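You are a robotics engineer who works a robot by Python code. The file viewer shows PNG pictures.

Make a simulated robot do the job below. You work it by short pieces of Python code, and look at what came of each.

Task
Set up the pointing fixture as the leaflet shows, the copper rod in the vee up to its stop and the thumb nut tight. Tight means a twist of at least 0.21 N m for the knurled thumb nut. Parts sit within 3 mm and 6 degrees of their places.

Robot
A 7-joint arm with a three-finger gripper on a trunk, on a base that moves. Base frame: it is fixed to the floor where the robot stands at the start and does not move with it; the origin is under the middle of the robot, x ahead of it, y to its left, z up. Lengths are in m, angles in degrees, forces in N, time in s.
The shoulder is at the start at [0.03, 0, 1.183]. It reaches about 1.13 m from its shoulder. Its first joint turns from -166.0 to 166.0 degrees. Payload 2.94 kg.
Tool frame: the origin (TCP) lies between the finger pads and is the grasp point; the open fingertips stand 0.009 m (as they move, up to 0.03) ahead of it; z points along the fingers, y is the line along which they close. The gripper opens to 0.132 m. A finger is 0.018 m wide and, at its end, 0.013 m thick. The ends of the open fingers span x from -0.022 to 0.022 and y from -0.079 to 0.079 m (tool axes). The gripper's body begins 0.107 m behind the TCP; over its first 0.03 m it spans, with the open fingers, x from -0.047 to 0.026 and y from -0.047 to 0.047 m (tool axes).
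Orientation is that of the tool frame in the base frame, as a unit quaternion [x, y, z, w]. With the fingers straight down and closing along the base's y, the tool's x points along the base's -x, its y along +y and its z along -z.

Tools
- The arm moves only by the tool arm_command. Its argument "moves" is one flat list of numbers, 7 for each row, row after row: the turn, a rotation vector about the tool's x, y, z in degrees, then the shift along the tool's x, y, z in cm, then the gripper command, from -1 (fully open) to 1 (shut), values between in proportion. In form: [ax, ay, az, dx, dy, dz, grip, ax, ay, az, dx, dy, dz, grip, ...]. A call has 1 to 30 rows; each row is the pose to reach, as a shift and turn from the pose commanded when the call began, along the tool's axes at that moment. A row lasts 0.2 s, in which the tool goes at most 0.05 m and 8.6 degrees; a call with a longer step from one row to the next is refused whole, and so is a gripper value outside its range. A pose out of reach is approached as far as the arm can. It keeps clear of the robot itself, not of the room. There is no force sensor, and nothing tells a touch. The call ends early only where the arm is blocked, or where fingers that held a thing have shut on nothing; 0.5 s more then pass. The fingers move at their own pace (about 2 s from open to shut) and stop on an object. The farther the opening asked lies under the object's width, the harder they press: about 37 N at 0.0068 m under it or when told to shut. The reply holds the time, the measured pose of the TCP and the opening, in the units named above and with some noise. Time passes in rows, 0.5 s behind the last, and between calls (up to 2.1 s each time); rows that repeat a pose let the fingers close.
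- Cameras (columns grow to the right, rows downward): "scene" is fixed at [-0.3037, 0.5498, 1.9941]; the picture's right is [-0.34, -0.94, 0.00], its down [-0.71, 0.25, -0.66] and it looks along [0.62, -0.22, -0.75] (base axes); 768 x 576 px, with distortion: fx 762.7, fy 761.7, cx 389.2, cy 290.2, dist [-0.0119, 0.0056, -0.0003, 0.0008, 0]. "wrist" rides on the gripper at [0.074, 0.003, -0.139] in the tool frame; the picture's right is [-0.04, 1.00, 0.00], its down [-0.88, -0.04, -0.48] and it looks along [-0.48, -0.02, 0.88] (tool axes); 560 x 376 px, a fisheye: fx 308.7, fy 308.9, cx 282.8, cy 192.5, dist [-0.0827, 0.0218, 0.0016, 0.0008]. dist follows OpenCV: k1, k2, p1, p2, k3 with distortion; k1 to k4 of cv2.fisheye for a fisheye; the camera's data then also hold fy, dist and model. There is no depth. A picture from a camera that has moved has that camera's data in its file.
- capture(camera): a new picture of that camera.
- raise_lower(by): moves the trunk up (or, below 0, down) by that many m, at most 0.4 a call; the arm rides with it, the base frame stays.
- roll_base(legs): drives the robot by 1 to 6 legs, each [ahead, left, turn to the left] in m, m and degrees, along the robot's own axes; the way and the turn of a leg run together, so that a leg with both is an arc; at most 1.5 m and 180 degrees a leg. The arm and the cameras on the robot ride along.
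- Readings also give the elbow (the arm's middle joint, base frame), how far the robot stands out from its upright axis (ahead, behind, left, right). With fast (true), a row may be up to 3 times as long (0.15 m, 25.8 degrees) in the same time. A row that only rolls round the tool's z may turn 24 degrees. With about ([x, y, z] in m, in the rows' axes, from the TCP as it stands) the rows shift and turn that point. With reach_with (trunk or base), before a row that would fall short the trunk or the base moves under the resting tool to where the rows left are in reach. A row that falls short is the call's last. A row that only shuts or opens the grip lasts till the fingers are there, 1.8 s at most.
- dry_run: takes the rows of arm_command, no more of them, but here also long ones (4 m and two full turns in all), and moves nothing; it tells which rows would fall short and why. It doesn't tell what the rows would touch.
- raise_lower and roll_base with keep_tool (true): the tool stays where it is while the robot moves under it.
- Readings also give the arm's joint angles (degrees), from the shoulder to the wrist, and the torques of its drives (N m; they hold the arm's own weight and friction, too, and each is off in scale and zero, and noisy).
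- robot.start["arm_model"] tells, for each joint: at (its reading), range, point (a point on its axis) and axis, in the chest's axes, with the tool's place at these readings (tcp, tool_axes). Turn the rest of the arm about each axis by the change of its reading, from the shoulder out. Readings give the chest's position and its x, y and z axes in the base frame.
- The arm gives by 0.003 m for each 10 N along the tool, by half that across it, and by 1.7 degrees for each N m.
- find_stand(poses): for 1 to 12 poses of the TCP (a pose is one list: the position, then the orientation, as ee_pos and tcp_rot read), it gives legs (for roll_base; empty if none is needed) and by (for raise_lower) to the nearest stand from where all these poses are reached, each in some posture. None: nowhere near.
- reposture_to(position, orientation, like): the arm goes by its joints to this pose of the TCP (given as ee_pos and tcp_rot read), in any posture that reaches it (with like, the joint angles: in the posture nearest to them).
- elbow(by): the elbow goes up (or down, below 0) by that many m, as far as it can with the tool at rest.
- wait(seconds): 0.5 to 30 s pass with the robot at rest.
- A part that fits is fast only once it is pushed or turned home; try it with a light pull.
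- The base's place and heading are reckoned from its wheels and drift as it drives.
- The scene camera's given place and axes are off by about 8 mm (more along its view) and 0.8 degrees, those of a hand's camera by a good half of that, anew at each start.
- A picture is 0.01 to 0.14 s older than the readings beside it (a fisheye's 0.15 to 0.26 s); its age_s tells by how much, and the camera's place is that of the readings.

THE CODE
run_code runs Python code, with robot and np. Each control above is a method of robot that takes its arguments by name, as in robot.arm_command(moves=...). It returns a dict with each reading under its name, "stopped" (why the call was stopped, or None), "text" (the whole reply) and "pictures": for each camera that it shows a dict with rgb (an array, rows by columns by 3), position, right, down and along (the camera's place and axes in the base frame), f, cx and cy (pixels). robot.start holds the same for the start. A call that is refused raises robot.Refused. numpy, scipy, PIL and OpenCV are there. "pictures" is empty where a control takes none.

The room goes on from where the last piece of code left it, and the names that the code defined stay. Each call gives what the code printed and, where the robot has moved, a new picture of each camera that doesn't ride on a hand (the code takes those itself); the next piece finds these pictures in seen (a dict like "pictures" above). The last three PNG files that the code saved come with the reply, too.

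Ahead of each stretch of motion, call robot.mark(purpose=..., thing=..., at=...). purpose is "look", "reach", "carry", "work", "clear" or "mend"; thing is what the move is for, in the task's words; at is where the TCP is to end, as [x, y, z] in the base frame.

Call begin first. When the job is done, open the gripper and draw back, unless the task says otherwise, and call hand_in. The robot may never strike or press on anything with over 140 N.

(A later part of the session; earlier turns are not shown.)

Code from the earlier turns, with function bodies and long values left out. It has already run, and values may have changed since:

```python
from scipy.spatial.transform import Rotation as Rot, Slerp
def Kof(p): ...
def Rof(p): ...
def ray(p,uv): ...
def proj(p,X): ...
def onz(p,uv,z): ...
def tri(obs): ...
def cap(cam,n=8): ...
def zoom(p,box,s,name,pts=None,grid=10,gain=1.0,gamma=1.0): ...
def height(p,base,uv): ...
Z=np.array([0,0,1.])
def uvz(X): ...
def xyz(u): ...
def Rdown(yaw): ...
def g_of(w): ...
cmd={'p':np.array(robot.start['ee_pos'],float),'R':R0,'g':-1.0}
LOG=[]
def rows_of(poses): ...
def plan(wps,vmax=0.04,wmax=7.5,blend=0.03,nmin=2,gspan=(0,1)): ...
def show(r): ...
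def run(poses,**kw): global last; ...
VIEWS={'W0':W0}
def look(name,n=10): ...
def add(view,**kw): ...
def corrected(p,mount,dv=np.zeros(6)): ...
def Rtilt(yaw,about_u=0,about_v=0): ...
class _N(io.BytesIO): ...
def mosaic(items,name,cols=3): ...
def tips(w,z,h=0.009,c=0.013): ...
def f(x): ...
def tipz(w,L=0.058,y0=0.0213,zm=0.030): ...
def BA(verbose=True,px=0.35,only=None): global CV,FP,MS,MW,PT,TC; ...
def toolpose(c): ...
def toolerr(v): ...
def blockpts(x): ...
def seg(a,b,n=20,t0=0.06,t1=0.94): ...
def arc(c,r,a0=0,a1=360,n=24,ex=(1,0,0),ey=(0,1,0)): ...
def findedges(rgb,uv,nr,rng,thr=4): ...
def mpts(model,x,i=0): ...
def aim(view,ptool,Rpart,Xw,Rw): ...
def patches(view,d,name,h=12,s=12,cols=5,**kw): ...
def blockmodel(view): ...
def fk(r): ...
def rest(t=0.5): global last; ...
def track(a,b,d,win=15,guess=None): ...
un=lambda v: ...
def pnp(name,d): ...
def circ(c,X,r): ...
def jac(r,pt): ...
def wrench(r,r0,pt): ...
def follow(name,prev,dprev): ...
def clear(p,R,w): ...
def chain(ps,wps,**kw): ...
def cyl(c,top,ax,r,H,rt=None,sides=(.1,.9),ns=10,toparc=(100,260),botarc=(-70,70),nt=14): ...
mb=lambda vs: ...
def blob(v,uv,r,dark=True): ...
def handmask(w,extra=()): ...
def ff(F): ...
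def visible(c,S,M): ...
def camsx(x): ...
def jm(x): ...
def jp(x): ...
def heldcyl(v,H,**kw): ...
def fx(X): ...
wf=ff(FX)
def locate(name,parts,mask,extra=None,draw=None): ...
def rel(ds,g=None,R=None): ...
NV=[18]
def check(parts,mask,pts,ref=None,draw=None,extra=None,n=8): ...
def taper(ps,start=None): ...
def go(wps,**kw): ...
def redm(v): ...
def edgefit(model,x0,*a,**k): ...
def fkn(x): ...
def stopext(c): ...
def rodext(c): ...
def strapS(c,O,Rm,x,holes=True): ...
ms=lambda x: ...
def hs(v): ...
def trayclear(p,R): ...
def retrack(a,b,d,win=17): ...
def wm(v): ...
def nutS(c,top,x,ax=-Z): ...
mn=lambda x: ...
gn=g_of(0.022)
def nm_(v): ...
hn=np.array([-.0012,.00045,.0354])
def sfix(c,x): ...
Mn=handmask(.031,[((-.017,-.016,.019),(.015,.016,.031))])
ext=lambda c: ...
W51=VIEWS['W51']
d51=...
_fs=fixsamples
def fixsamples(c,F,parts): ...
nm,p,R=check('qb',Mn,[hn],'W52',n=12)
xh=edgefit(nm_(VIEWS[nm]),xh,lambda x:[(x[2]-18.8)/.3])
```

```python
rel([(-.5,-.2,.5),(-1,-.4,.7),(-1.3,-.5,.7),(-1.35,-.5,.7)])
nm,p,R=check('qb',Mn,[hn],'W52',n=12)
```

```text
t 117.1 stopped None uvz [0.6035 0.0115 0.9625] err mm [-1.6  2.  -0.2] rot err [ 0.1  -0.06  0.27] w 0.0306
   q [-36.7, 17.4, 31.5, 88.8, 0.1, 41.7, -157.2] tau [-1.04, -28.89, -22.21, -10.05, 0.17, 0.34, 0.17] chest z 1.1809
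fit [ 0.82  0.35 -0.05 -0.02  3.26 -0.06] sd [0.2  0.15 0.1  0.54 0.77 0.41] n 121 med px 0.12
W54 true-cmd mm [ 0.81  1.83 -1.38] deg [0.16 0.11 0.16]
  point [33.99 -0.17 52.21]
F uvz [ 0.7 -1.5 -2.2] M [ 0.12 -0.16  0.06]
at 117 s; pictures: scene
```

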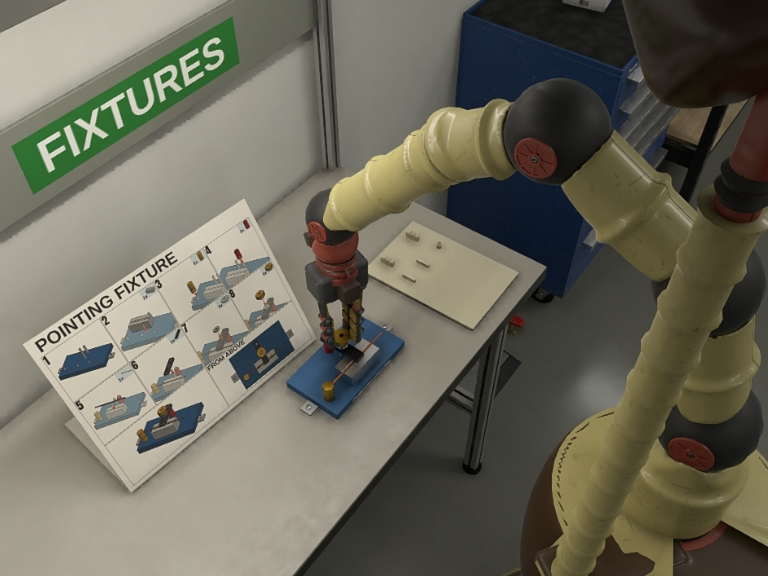

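```python
robot.mark(purpose='work',thing='thumb nut',at=wf(33.9,0,46.5+35.4).tolist())
ECC=np.array([-.0006,.0005,0])
def rolls(total,wmax=22):
    n=1
    while True:
        v=np.array([min(1,(i+.8)/2.2,(n-i-.2)/2.2) for i in range(n)])
        if v.sum()*wmax>=abs(total): return np.cumsum(v)/v.sum()*total
        n+=1
def turnposes(p0,R0_,total,g,pitch=.00125,ecc=None,wmax=22):
    ecc=ECC if ecc is None else ecc;c=p0+R0_.apply(ecc);out=[]
    for a in rolls(total,wmax):
        R=R0_*Rot.from_euler('z',a,degrees=True);out.append((c-R.apply(ecc)-Z*pitch*a/360,R,g))
    return out
p1=cmd['p']-Z*.003
ps=[(cmd['p']-Z*.0015,cmd['R'],gn),(p1,cmd['R'],gn)]+turnposes(p1,cmd['R'],160,gn,wmax=18)
try: run(taper(ps))
except robot.Refused as e: print('refused',e)
else:
    Mn0=handmask(.031,[((-.017,-.016,.019),(.015,.016,.031)),((-.045,-.011,.036),(.045,.011,.047))])
    nm,p,R=check('pb',Mn0,[hn],'W52',n=12,draw='a.png')
    xh=edgefit(nm_(VIEWS[nm]),xh,lambda x:[(x[2]-18.8)/.3])
```

```text
t 120.2 stopped None uvz [0.6028 0.0101 0.9612] err mm [-0.9  1.4  2.1] rot err [-0.18  0.06  0.2 ] w 0.0306
   q [-36.7, 17.4, 31.8, 88.6, -0.3, 41.8, 3.1] tau [-0.26, -24.77, -19.02, -8.19, -0.07, 0.35, 0.22] chest z 1.1825
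fit [-0.66 -0.65  0.1   0.1  -2.    9.38] sd [0.26 0.2  0.13 0.79 1.05 0.72] n 96 med px 0.18
W55 true-cmd mm [-0.5   2.58  2.04] deg [-0.23  0.07  1.12]
  point [33.84  0.05 52.08]
F uvz [ 0.2 -0.2  4.4] M [ 0.13 -0.26  0.11]
fit [-1.27  0.42 18.8  15.82  4.27] sd [0.16 0.06 0.3  0.09 0.06] n 51 med px 0.11
at 120 s; pictures: scene, a.png
```

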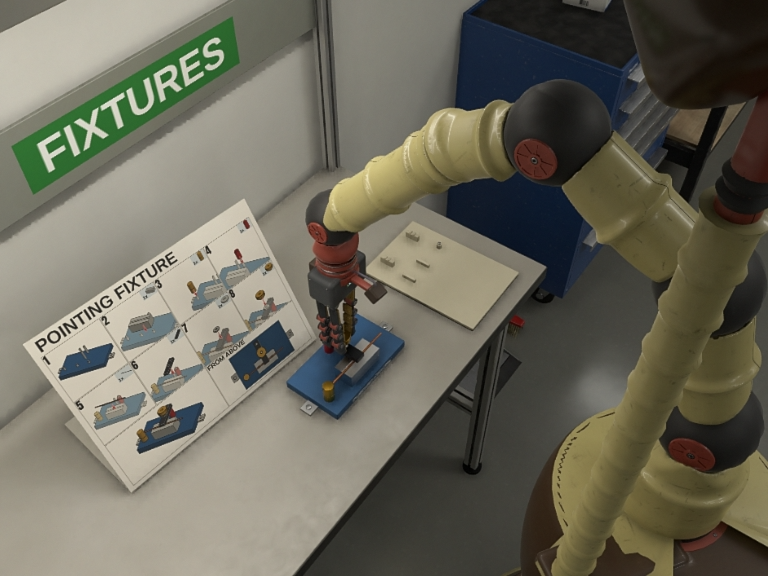

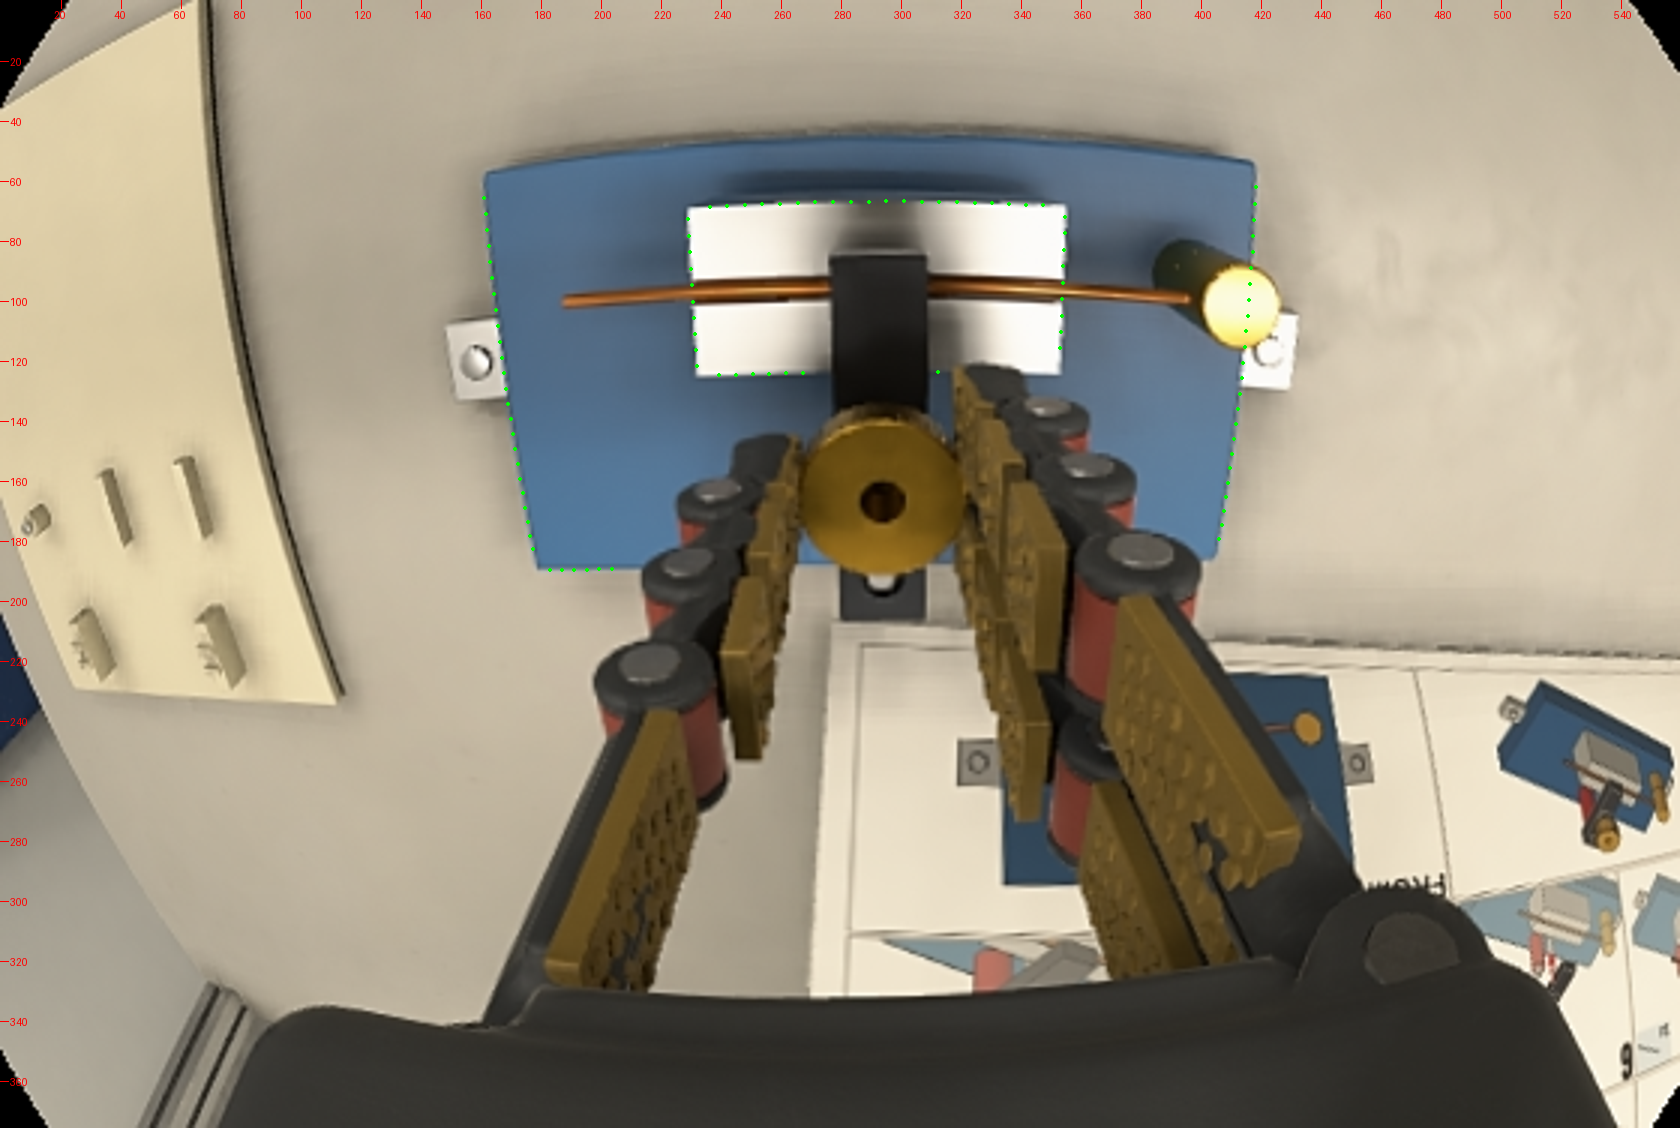

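```python
run(taper(turnposes(cmd['p'],cmd['R'],160,gn,wmax=20)))
nm,p,R=check('qb',Mn,[hn],'W52',n=12,draw='a.png')
xh=edgefit(nm_(VIEWS[nm]),xh,lambda x:[(x[2]-18.8)/.3]);print([l for l in last['text'].split('\n') if 'allow' in l])
```

```text
t 122.8 stopped None uvz [0.6038 0.0126 0.9602] err mm [-1.   2.7  1.6] rot err [-0.13  0.15  0.12] w 0.0306
   q [-36.9, 17.5, 31.9, 88.2, -0.3, 41.9, 163.4] tau [-2.04, -25.02, -20.38, -8.87, 0.52, -0.04, 0.11] chest z 1.1825
fit [-0.3   0.61 -0.17  0.28 -0.51  3.77] sd [0.17 0.18 0.1  0.65 0.61 0.42] n 118 med px 0.11
W56 true-cmd mm [0.83 2.51 1.56] deg [-0.05 -0.01  0.46]
  point [34.05 -0.04 51.04]
F uvz [-0.7 -3.3  3.7] M [ 0.09 -0.22  0.01]
fit [-1.27  0.32 18.8  15.75  4.29] sd [0.16 0.07 0.3  0.1  0.06] n 49 med px 0.19
["joints allow a turn about the tool's z of: [10.0, -330.0]"]
at 123 s; pictures: scene, a.png
```

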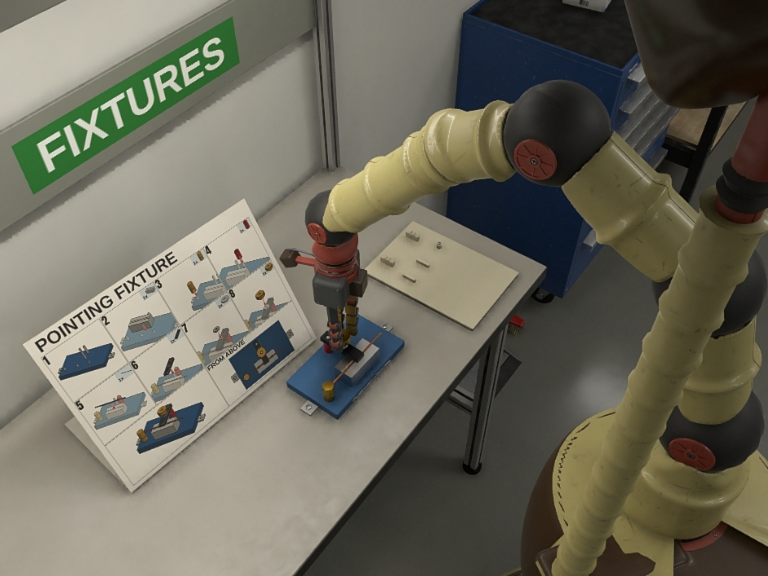

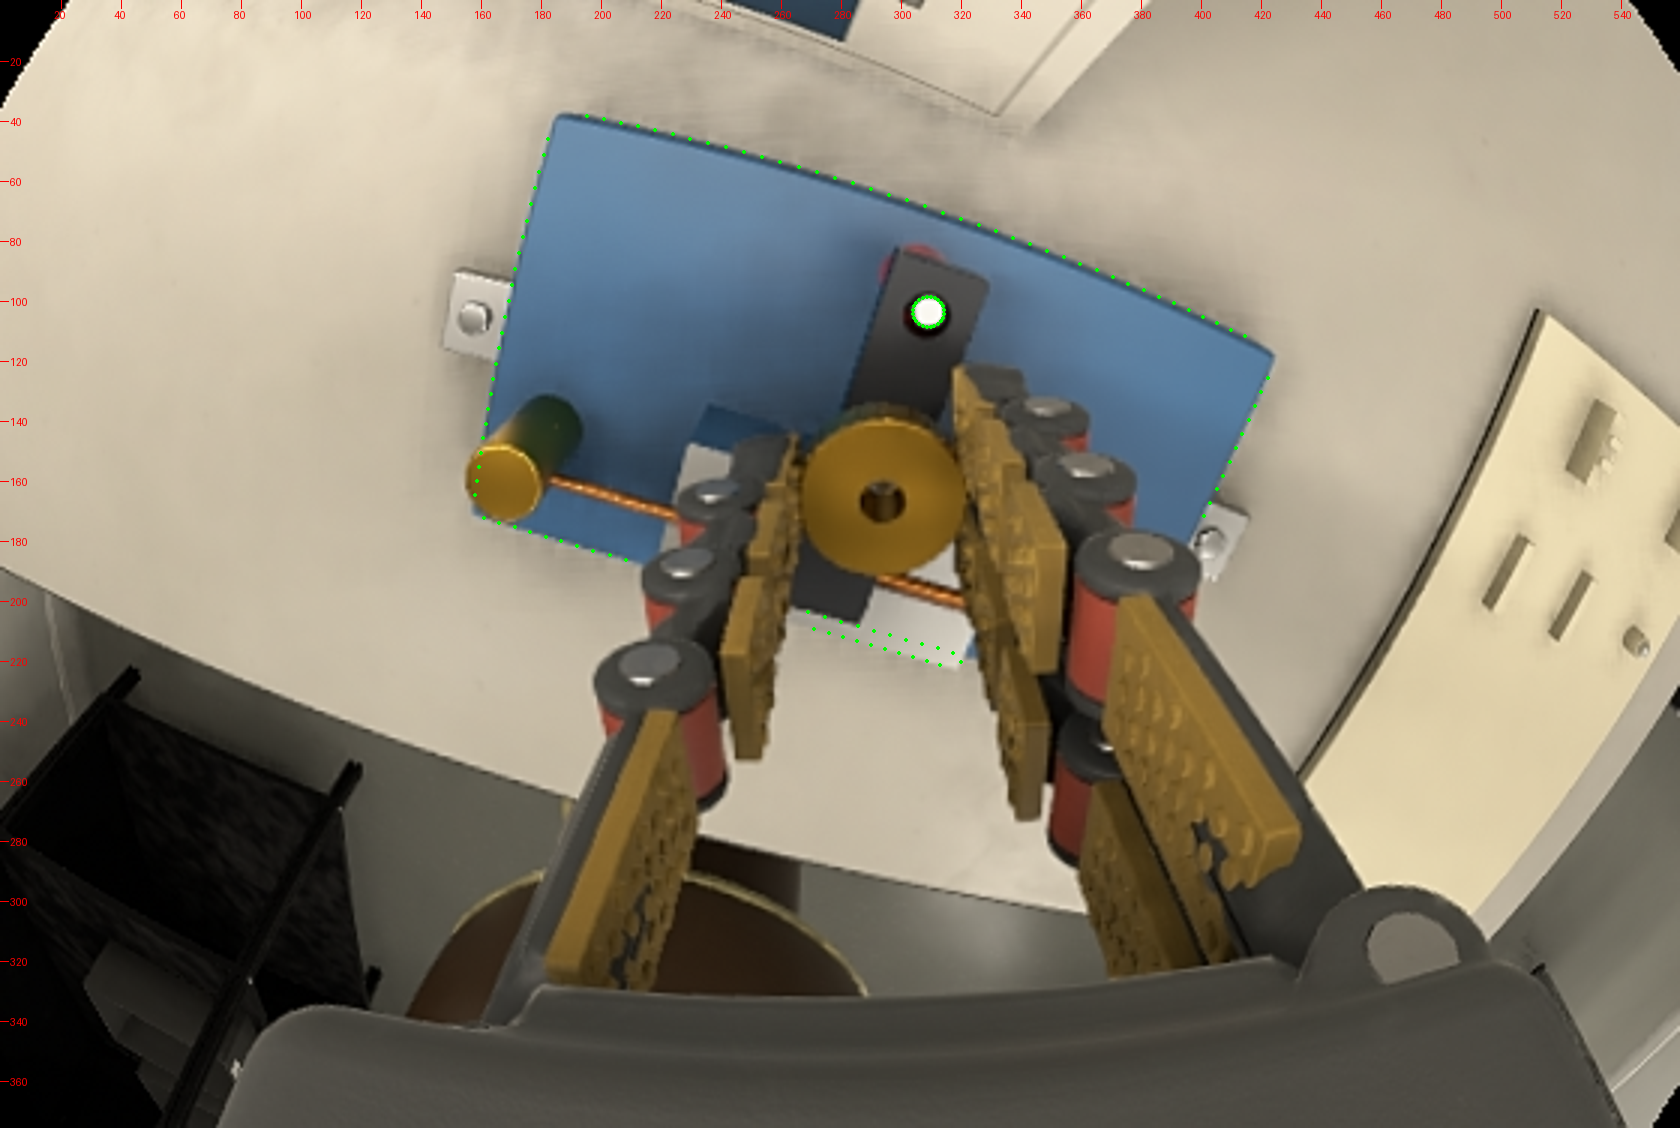

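```python
g40=g_of(0.040);gl=g_of(0.0292)
def rewind(total=-324,dz=0,dc=(0,0),g=gl):
    p0=cmd['p']+Z*dz+xyz([dc[0],dc[1],0])
    ps=([(p0,cmd['R'],cmd['g'])] if dz or any(dc) else [])+[(p0,cmd['R'],g40)]+turnposes(p0,cmd['R'],total,g40,pitch=0,wmax=23)
    return run(ps+[(ps[-1][0],ps[-1][1],g)])
def nutcheck(parts='qb'):
    global xh
    nm,p,R=check(parts,Mn,[hn],'W52',n=10);xh=edgefit(nm_(VIEWS[nm]),xh,lambda x:[(x[2]-18.8)/.01],quiet=True)
    uv=proj(TC,xh[:3]*.001);d=ray(CV[nm],uv);o=CV[nm]['position'];t=((wf(34,0,0)-o)[:2]@d[:2])/(d[:2]@d[:2])
    print('  in hand',np.round(xh[:2],2),'nut top by ray',np.round(fx(o+t*d),2),'bottom',round(fx(o+t*d)[2]-16.6,2));return nm
rewind(-322,dz=.0012,dc=(.0004,-.0003));nutcheck()
run(taper(turnposes(cmd['p'],cmd['R'],322,gl,wmax=22)));nm=nutcheck()
zoom(VIEWS[nm],(140,30,440,240),5,'a.png')
```

```text
t 129.0 stopped None uvz [0.6033 0.0101 0.9602] err mm [-2.2  0.9  0.4] rot err [0.05 0.1  0.11] w 0.0306
   q [-36.7, 18.3, 30.4, 89.3, -0.1, 41.6, -159.0] tau [-1.67, -26.64, -21.77, -9.77, 0.24, 0.05, 0.12] chest z 1.1815
fit [0.58 1.22 0.04 1.77 0.5  0.03] sd [0.22 0.2  0.1  0.7  0.8  0.39] n 126 med px 0.11
W57 true-cmd mm [0.59 1.77 0.09] deg [0.1  0.08 0.06]
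  point [34.19 -0.59 50.77]
F uvz [-0.6 -2.3  0.7] M [ 0.18 -0.27  0.01]
  in hand [-1.53  0.16] nut top by ray [33.93 -0.25 67.4 ] bottom 50.8
t 132.9 stopped None uvz [0.604  0.0096 0.9591] err mm [-1.1 -0.   0.4] rot err [-0.1   0.38  0.12] w 0.0306
   q [-36.8, 18.2, 31.0, 88.7, -0.1, 41.9, 163.1] tau [-2.41, -27.01, -21.62, -10.1, 0.23, -0.04, 0.07] chest z 1.1815
fit [ 0.03  1.29  0.56  0.8   0.09 12.81] sd [0.16 0.18 0.09 0.68 0.58 0.46] n 119 med px 0.12
W58 true-cmd mm [0.85 2.54 0.05] deg [0.05 0.26 1.27]
  point [34.32 -0.27 49.62]
F uvz [-1.  -3.1  0.7] M [ 0.32 -0.29 -0.04]
  in hand [-1.55 -0.02] nut top by ray [33.96  0.09 66.56] bottom 49.96
at 133 s; pictures: scene, a.png
```

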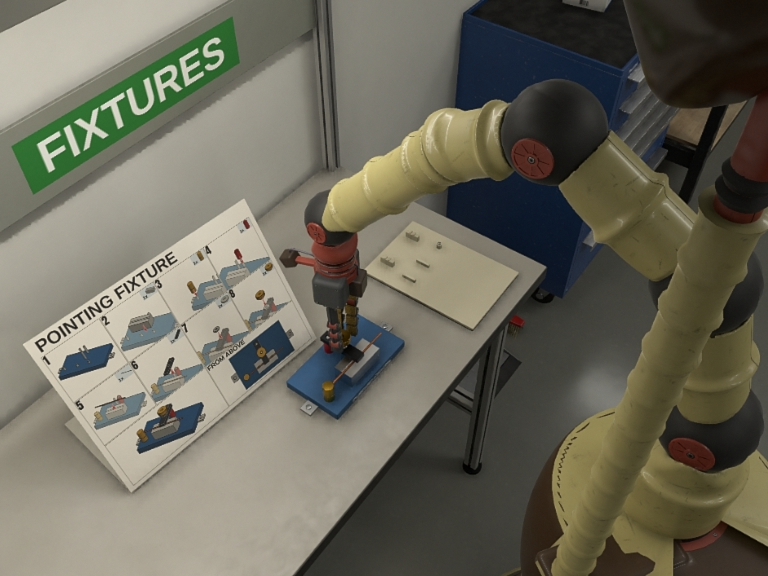

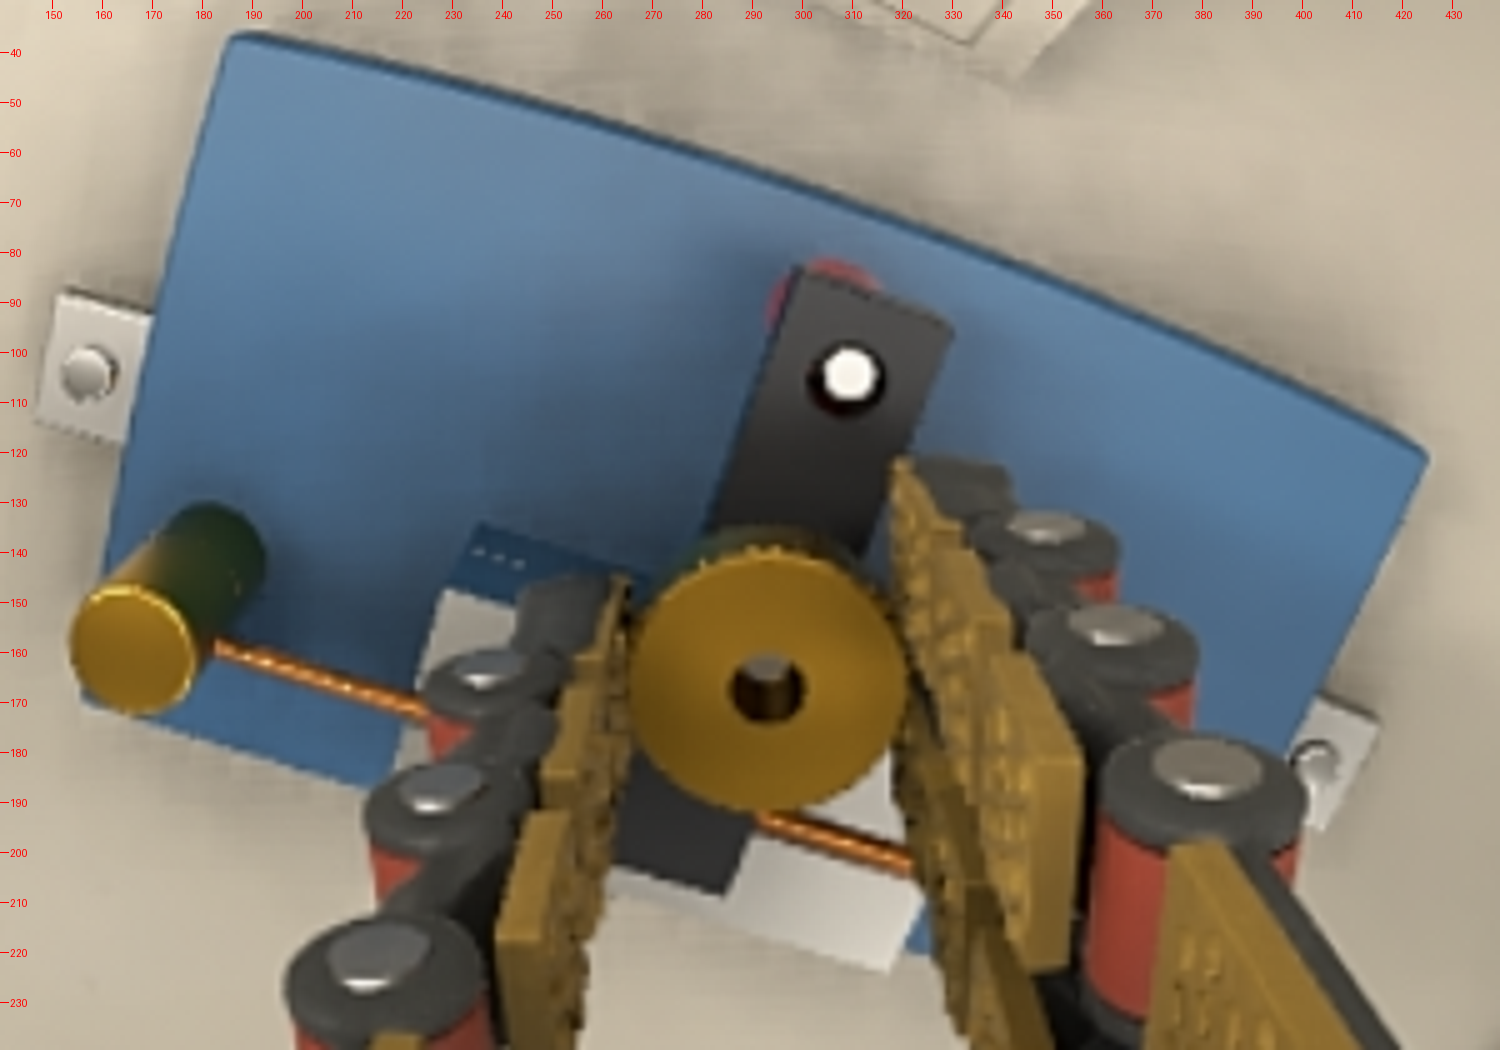

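```python
gl=g_of(0.0288)
rewind(-322,dc=(-.0001,-.0004),g=gl)
run(taper(turnposes(cmd['p'],cmd['R'],322,gl,wmax=22)));nm=nutcheck()
if abs(last['joint torques'][6]-.11)<.14:
    rewind(-322,g=gl)
    run(taper(turnposes(cmd['p'],cmd['R'],322,gl,wmax=22)));nm=nutcheck()
zoom(VIEWS[nm],(140,30,440,240),5,'a.png')
t7=np.array([r['joint torques'][6] for c,r in LOG]);print(np.median(t7),np.std(t7[abs(t7-.11)<.2]))
```

```text
t 138.4 stopped None uvz [0.6034 0.0099 0.9576] err mm [-2.   1.1 -1.1] rot err [-0.15  0.2   0.11] w 0.0313
   q [-36.7, 17.9, 31.4, 88.5, -0.1, 41.8, -159.1] tau [1.03, -27.03, -21.02, -10.08, -0.26, 0.03, 0.11] chest z 1.1823
t 142.6 stopped None uvz [0.6044 0.0116 0.9578] err mm [-0.6  2.4  0.2] rot err [ 0.03  0.48 -0.29] w 0.0306
   q [-36.6, 18.6, 30.4, 89.2, 0.1, 41.7, 163.3] tau [0.82, -27.36, -22.14, -10.39, -0.52, -0.56, 0.11] chest z 1.1823
fit [-0.06  1.77  0.25  0.05 -0.43  4.72] sd [0.17 0.16 0.1  0.59 0.63 0.44] n 119 med px 0.13
W59 true-cmd mm [ 0.    2.76 -0.17] deg [0.13 0.37 0.03]
  point [33.29 -0.38 48.28]
F uvz [-2.1  1.6  1.3] M [ 0.09 -0.09 -0.  ]
  in hand [-0.64  0.45] nut top by ray [34.06 -0.14 65.38] bottom 48.78
t 147.6 stopped None uvz [0.6038 0.0112 0.9586] err mm [-1.6  2.4  1. ] rot err [-0.15  0.2   0.24] w 0.0311
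   q [-36.7, 18.2, 31.0, 88.8, -0.2, 41.6, -159.0] tau [0.79, -27.2, -21.68, -9.9, -0.15, 0.12, 0.06] chest z 1.1823
t 151.6 stopped None uvz [0.6038 0.0112 0.9574] err mm [-1.3  2.   1. ] rot err [ 0.2  -0.01  0.02] w 0.0307
   q [-36.6, 17.9, 31.6, 88.7, 0.3, 41.2, 162.8] tau [1.88, -27.75, -21.55, -9.47, -0.58, -0.02, 0.04] chest z 1.1823
fit [-0.35  1.08  1.07 -0.11 -0.14  3.73] sd [0.16 0.17 0.1  0.63 0.58 0.45] n 120 med px 0.12
W60 true-cmd mm [ 0.88  3.18 -0.25] deg [ 0.27 -0.01  0.3 ]
  point [34.4   0.13 47.07]
F uvz [-0.   2.8  0.4] M [-0.15 -0.01 -0.07]
  in hand [-1.73  0.43] nut top by ray [34.01 -0.03 64.14] bottom 47.54
0.10500000000000001 0.04846861975125469
at 152 s; pictures: scene, a.png
```

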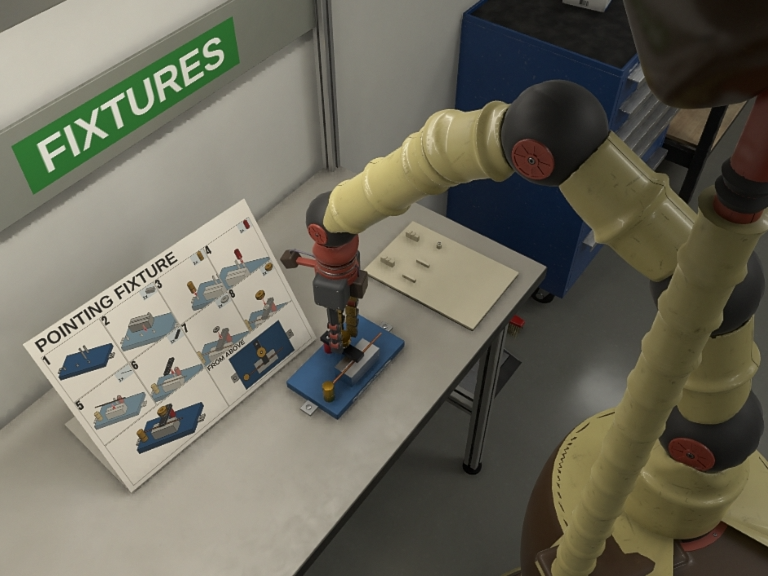

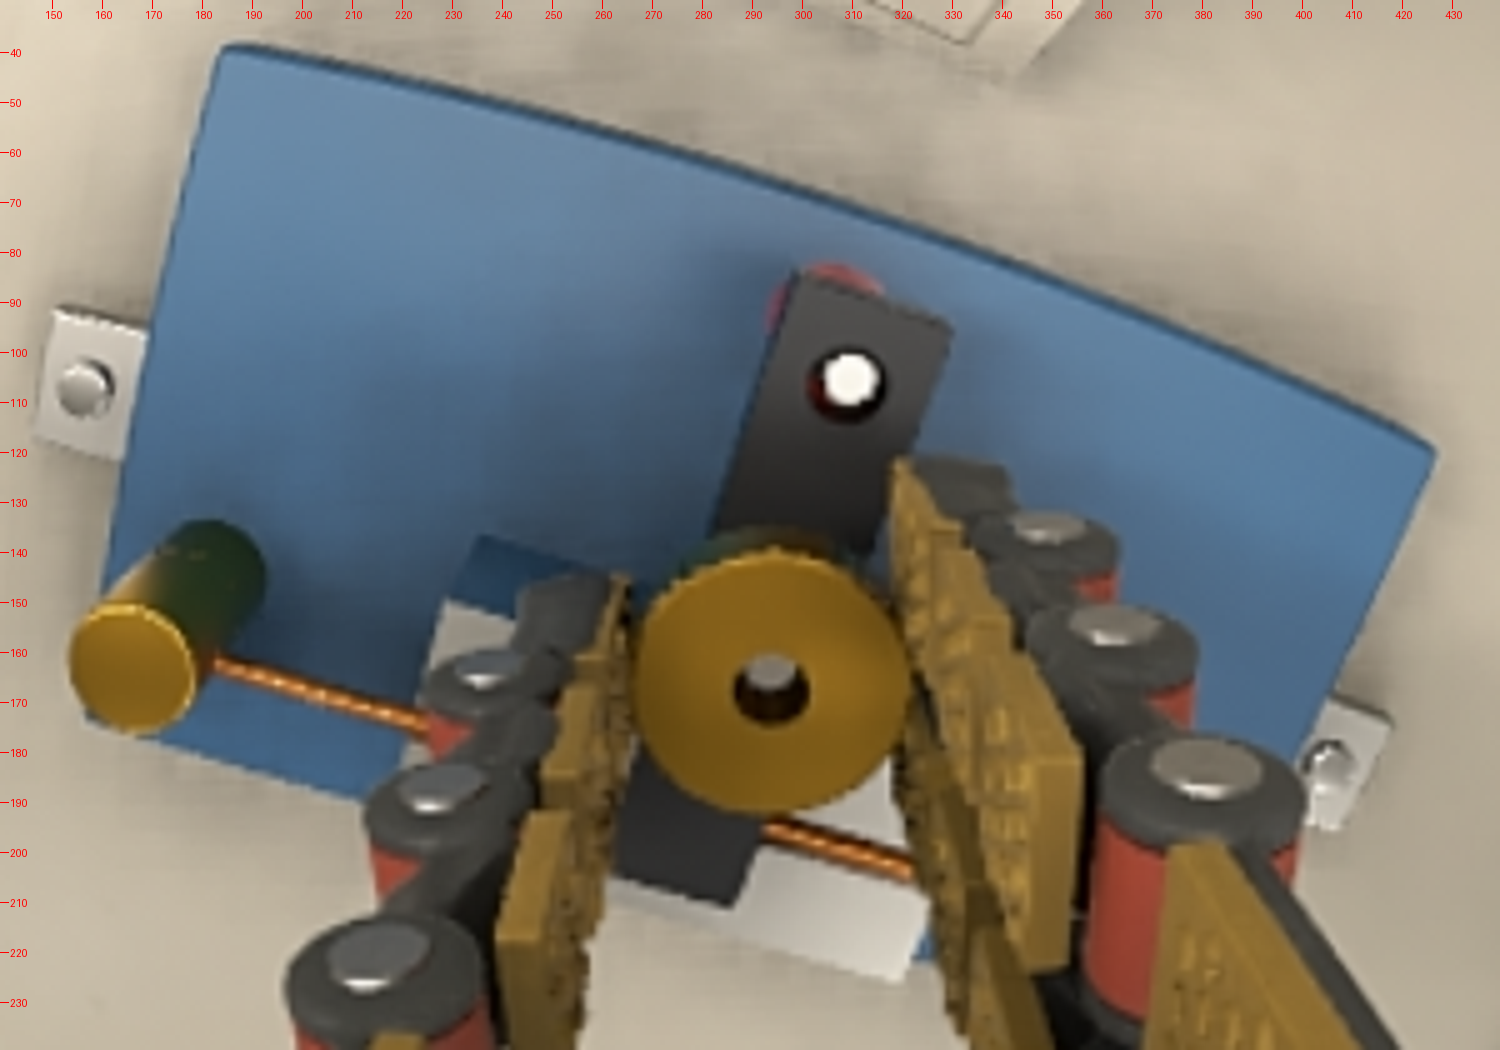

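```python
rewind(-322,dc=(0,.00018),g=gl)
run(taper(turnposes(cmd['p'],cmd['R'],161,gl,wmax=18)));nm=nutcheck('pb')
zoom(VIEWS[nm],(140,30,440,240),5,'a.png')
if abs(last['joint torques'][6]-.105)<.12:
    run(taper(turnposes(cmd['p'],cmd['R'],161,gl,wmax=18)));nm=nutcheck()
    zoom(VIEWS[nm],(140,30,440,240),5,'b.png')
```

```text
t 156.7 stopped None uvz [0.6045 0.0106 0.9571] err mm [-0.9  1.6  0.7] rot err [-0.15  0.2   0.11] w 0.0307
   q [-36.7, 18.7, 30.3, 89.3, -0.1, 41.5, -159.1] tau [-0.84, -26.62, -22.12, -10.39, 0.01, -0.12, 0.1] chest z 1.1823
t 159.7 stopped None uvz [0.6021 0.0107 0.9554] err mm [-1.9  2.5 -0.5] rot err [ 0.08  0.11 -0.3 ] w 0.0307
   q [-36.5, 18.2, 30.9, 89.4, 0.3, 41.0, 2.0] tau [1.18, -27.55, -21.49, -9.82, -0.7, 0.06, 0.13] chest z 1.1823
fit [-0.07  0.96 -0.21 -3.73 -0.41  3.27] sd [0.2  0.31 0.13 1.24 0.84 0.72] n 94 med px 0.16
W61 true-cmd mm [-0.61  3.36  0.08] deg [-0.17  0.35 -0.16]
  point [33.87  0.33 46.84]
F uvz [-0.5  2.5  0.3] M [ 0.15 -0.18  0.  ]
  in hand [-1.42 -0.11] nut top by ray [34.01 -0.18 63.71] bottom 47.11
t 162.6 stopped None uvz [0.6027 0.0109 0.9555] err mm [-2.3  1.5  0.2] rot err [ 0.09  0.01 -0.14] w 0.0307
   q [-36.6, 18.3, 31.1, 89.0, 0.3, 41.1, 163.0] tau [-1.16, -27.13, -21.87, -10.81, 0.27, -0.22, 0.11] chest z 1.1807
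fit [ 0.58  1.61 -0.1  -4.18  2.1   5.91] sd [0.18 0.19 0.1  0.75 0.69 0.45] n 121 med px 0.15
W62 true-cmd mm [ 0.93  2.55 -0.16] deg [0.09 0.39 0.25]
  point [34.21 -0.43 46.05]
F uvz [-2.1 -2.   0.7] M [ 0.05 -0.42  0.01]
  in hand [-1.35 -0.08] nut top by ray [34.    0.01 62.83] bottom 46.23
at 163 s; pictures: scene, a.png, b.png
```

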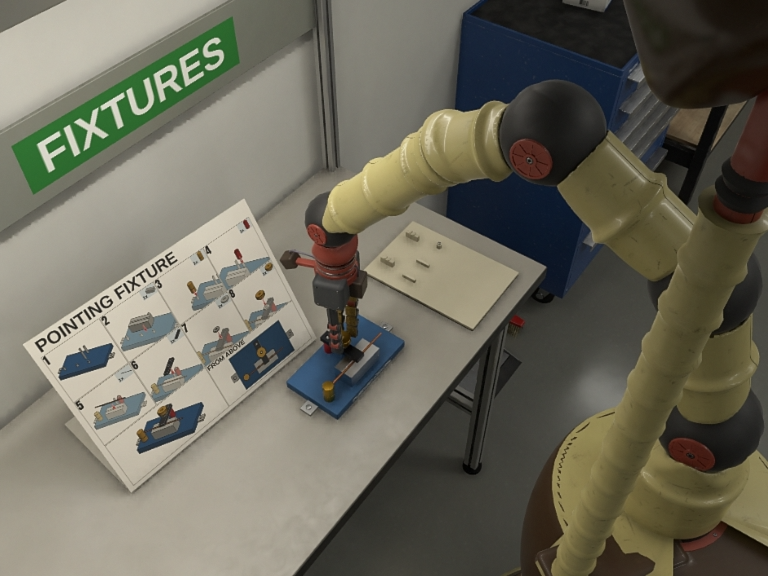

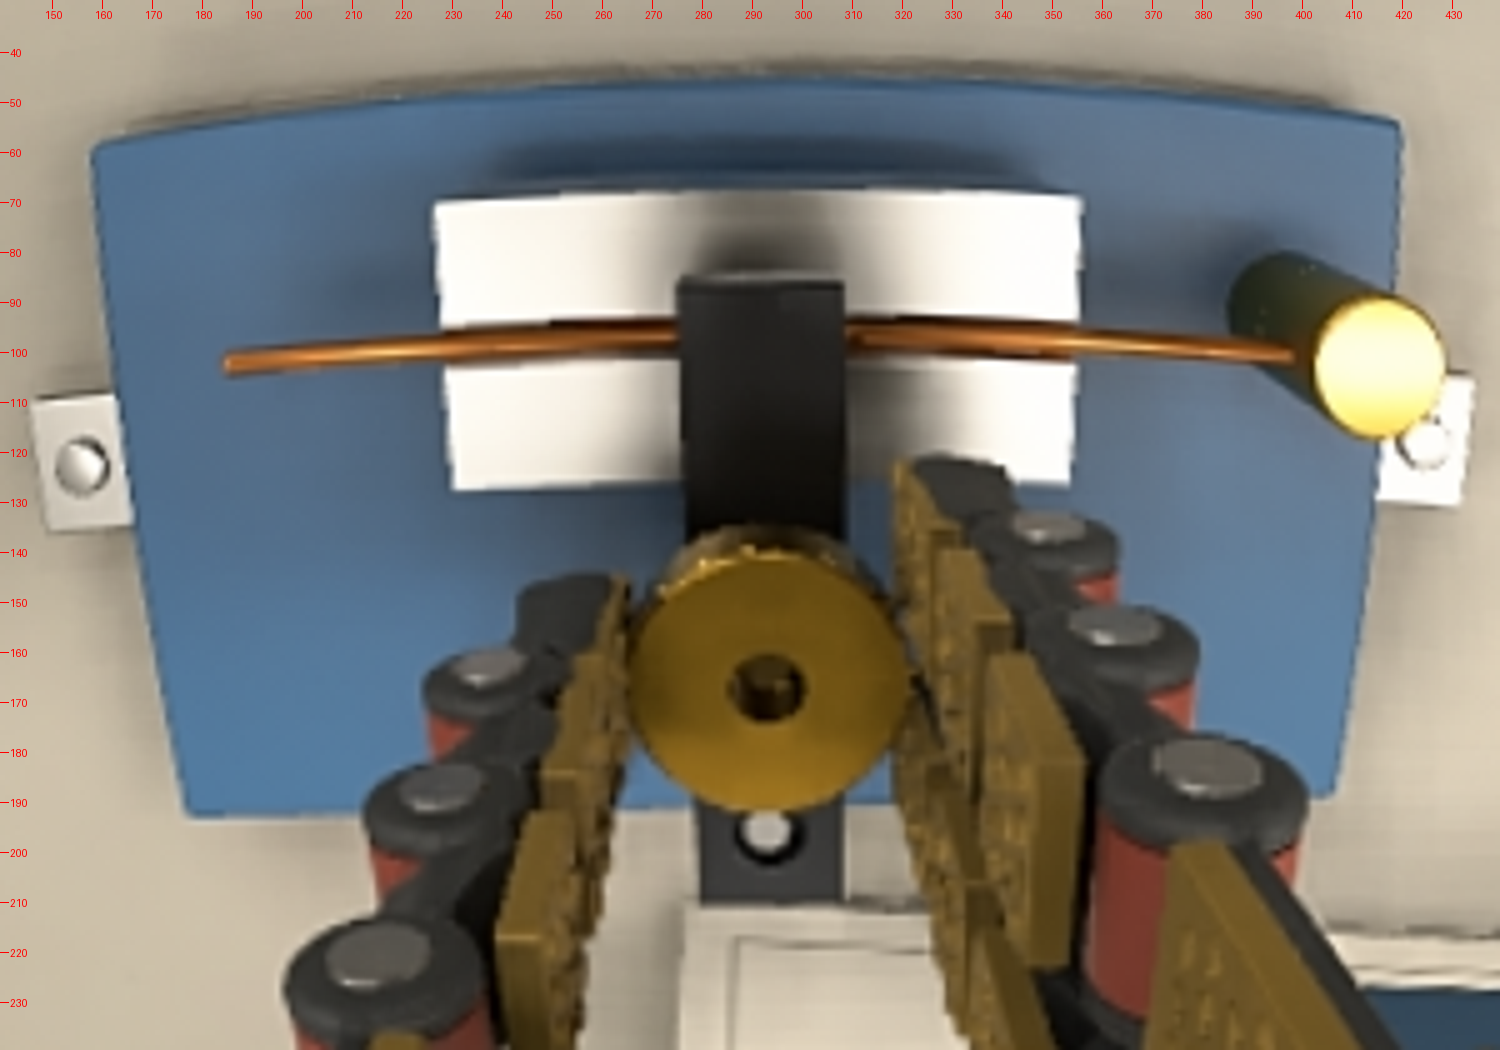

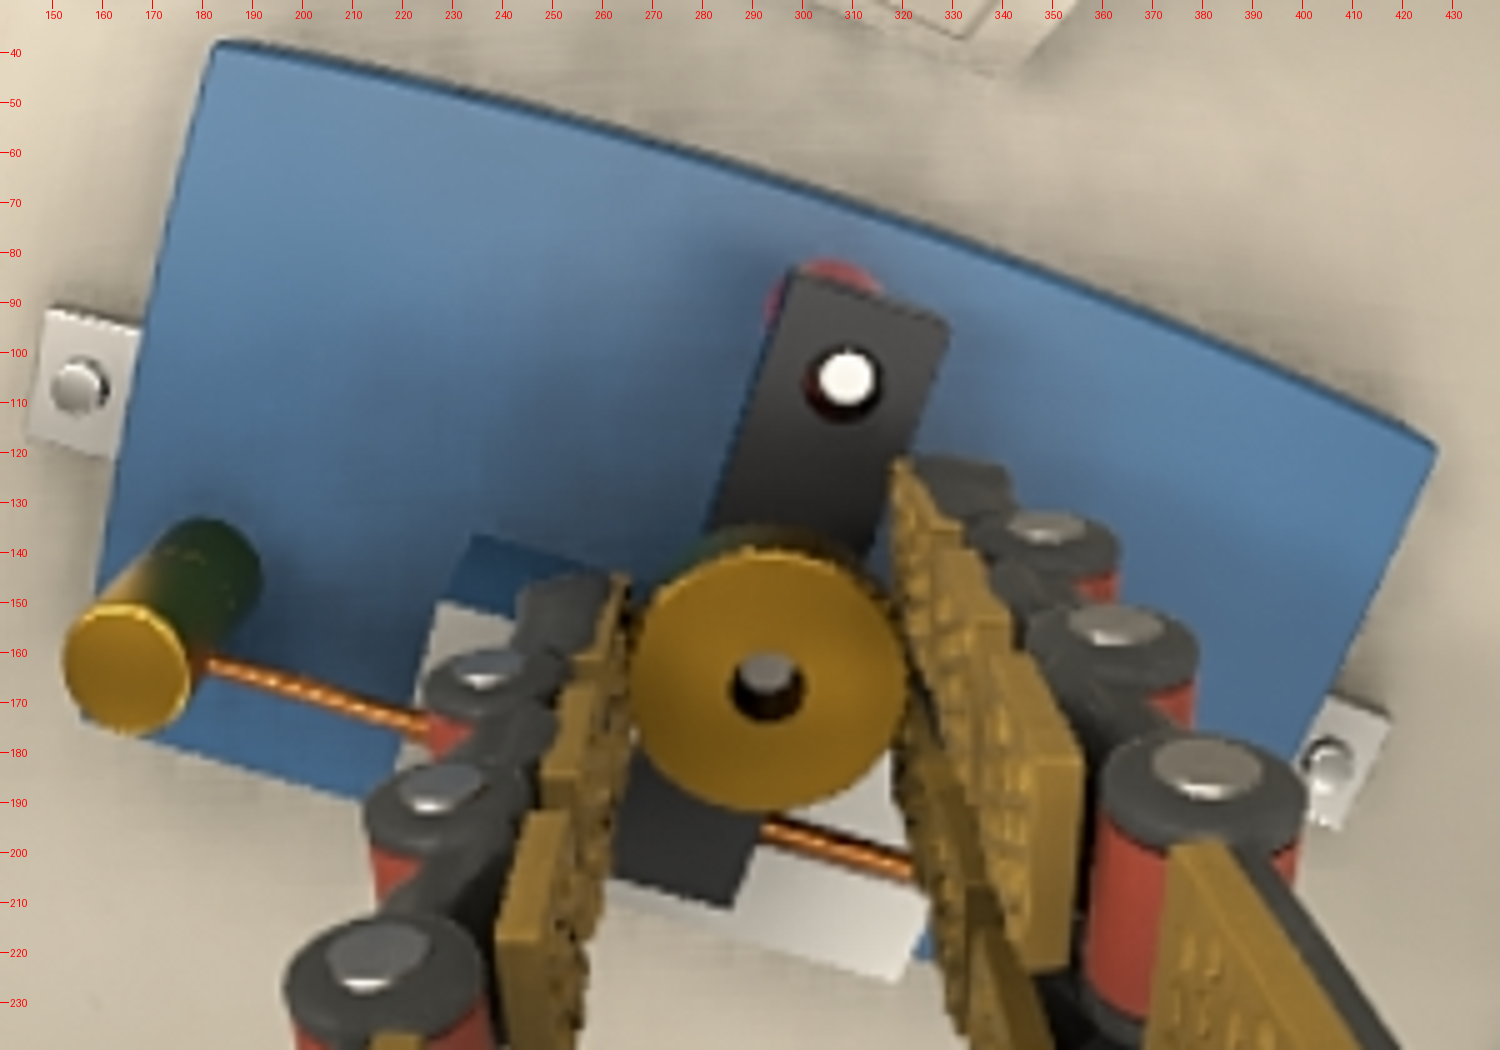

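```python
robot.mark(purpose='work',thing='thumb nut',at=[float(x) for x in cmd['p']])
r=rewind(-322,g=gl)
nm=nutcheck('qb')
```

```text
t 167.5 stopped None uvz [0.6031 0.0108 0.9556] err mm [-2.3  1.8  0.3] rot err [ 0.   -0.26  0.11] w 0.0311
   q [-36.6, 17.9, 31.6, 88.8, 0.1, 40.9, -159.2] tau [0.33, -27.43, -21.65, -9.36, -0.31, 0.13, 0.14] chest z 1.1814
fit [ 0.83  0.49 -0.35  0.61  1.9  -0.61] sd [0.22 0.19 0.1  0.67 0.85 0.41] n 126 med px 0.17
W63 true-cmd mm [ 0.67  2.08 -0.3 ] deg [ 0.18 -0.1   0.11]
  point [34.27 -0.45 45.91]
F uvz [0.3 0.8 0.2] M [ 0.09 -0.07  0.02]
  in hand [-1.63  0.31] nut top by ray [33.92 -0.28 62.76] bottom 46.16
at 168 s; pictures: scene
```

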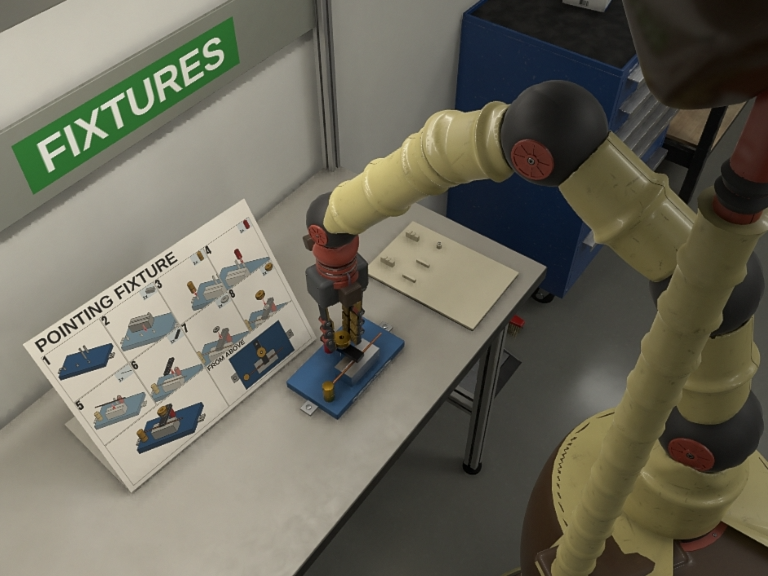

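```python
nm0=nm
r=run(taper(turnposes(cmd['p'],cmd['R'],70,gl,pitch=.00125,wmax=16)))
nm=nutcheck('pqb') if False else None
NV[0]+=1;nm='W%d'%NV[0];look(nm,10)
zoom(VIEWS[nm0],(200,110,370,270),5,'a.png');zoom(VIEWS[nm],(200,110,370,270),5,'b.png')
```

```text
t 169.4 stopped None uvz [0.6041 0.0101 0.9559] err mm [-1.   2.   0.8] rot err [ 0.15  0.46 -0.4 ] w 0.0311
   q [-36.5, 18.3, 31.5, 88.3, 0.2, 41.7, -89.0] tau [1.06, -26.63, -21.89, -10.83, -0.24, -0.42, 0.19] chest z 1.1814
at 169 s; pictures: scene, a.png, b.png
```

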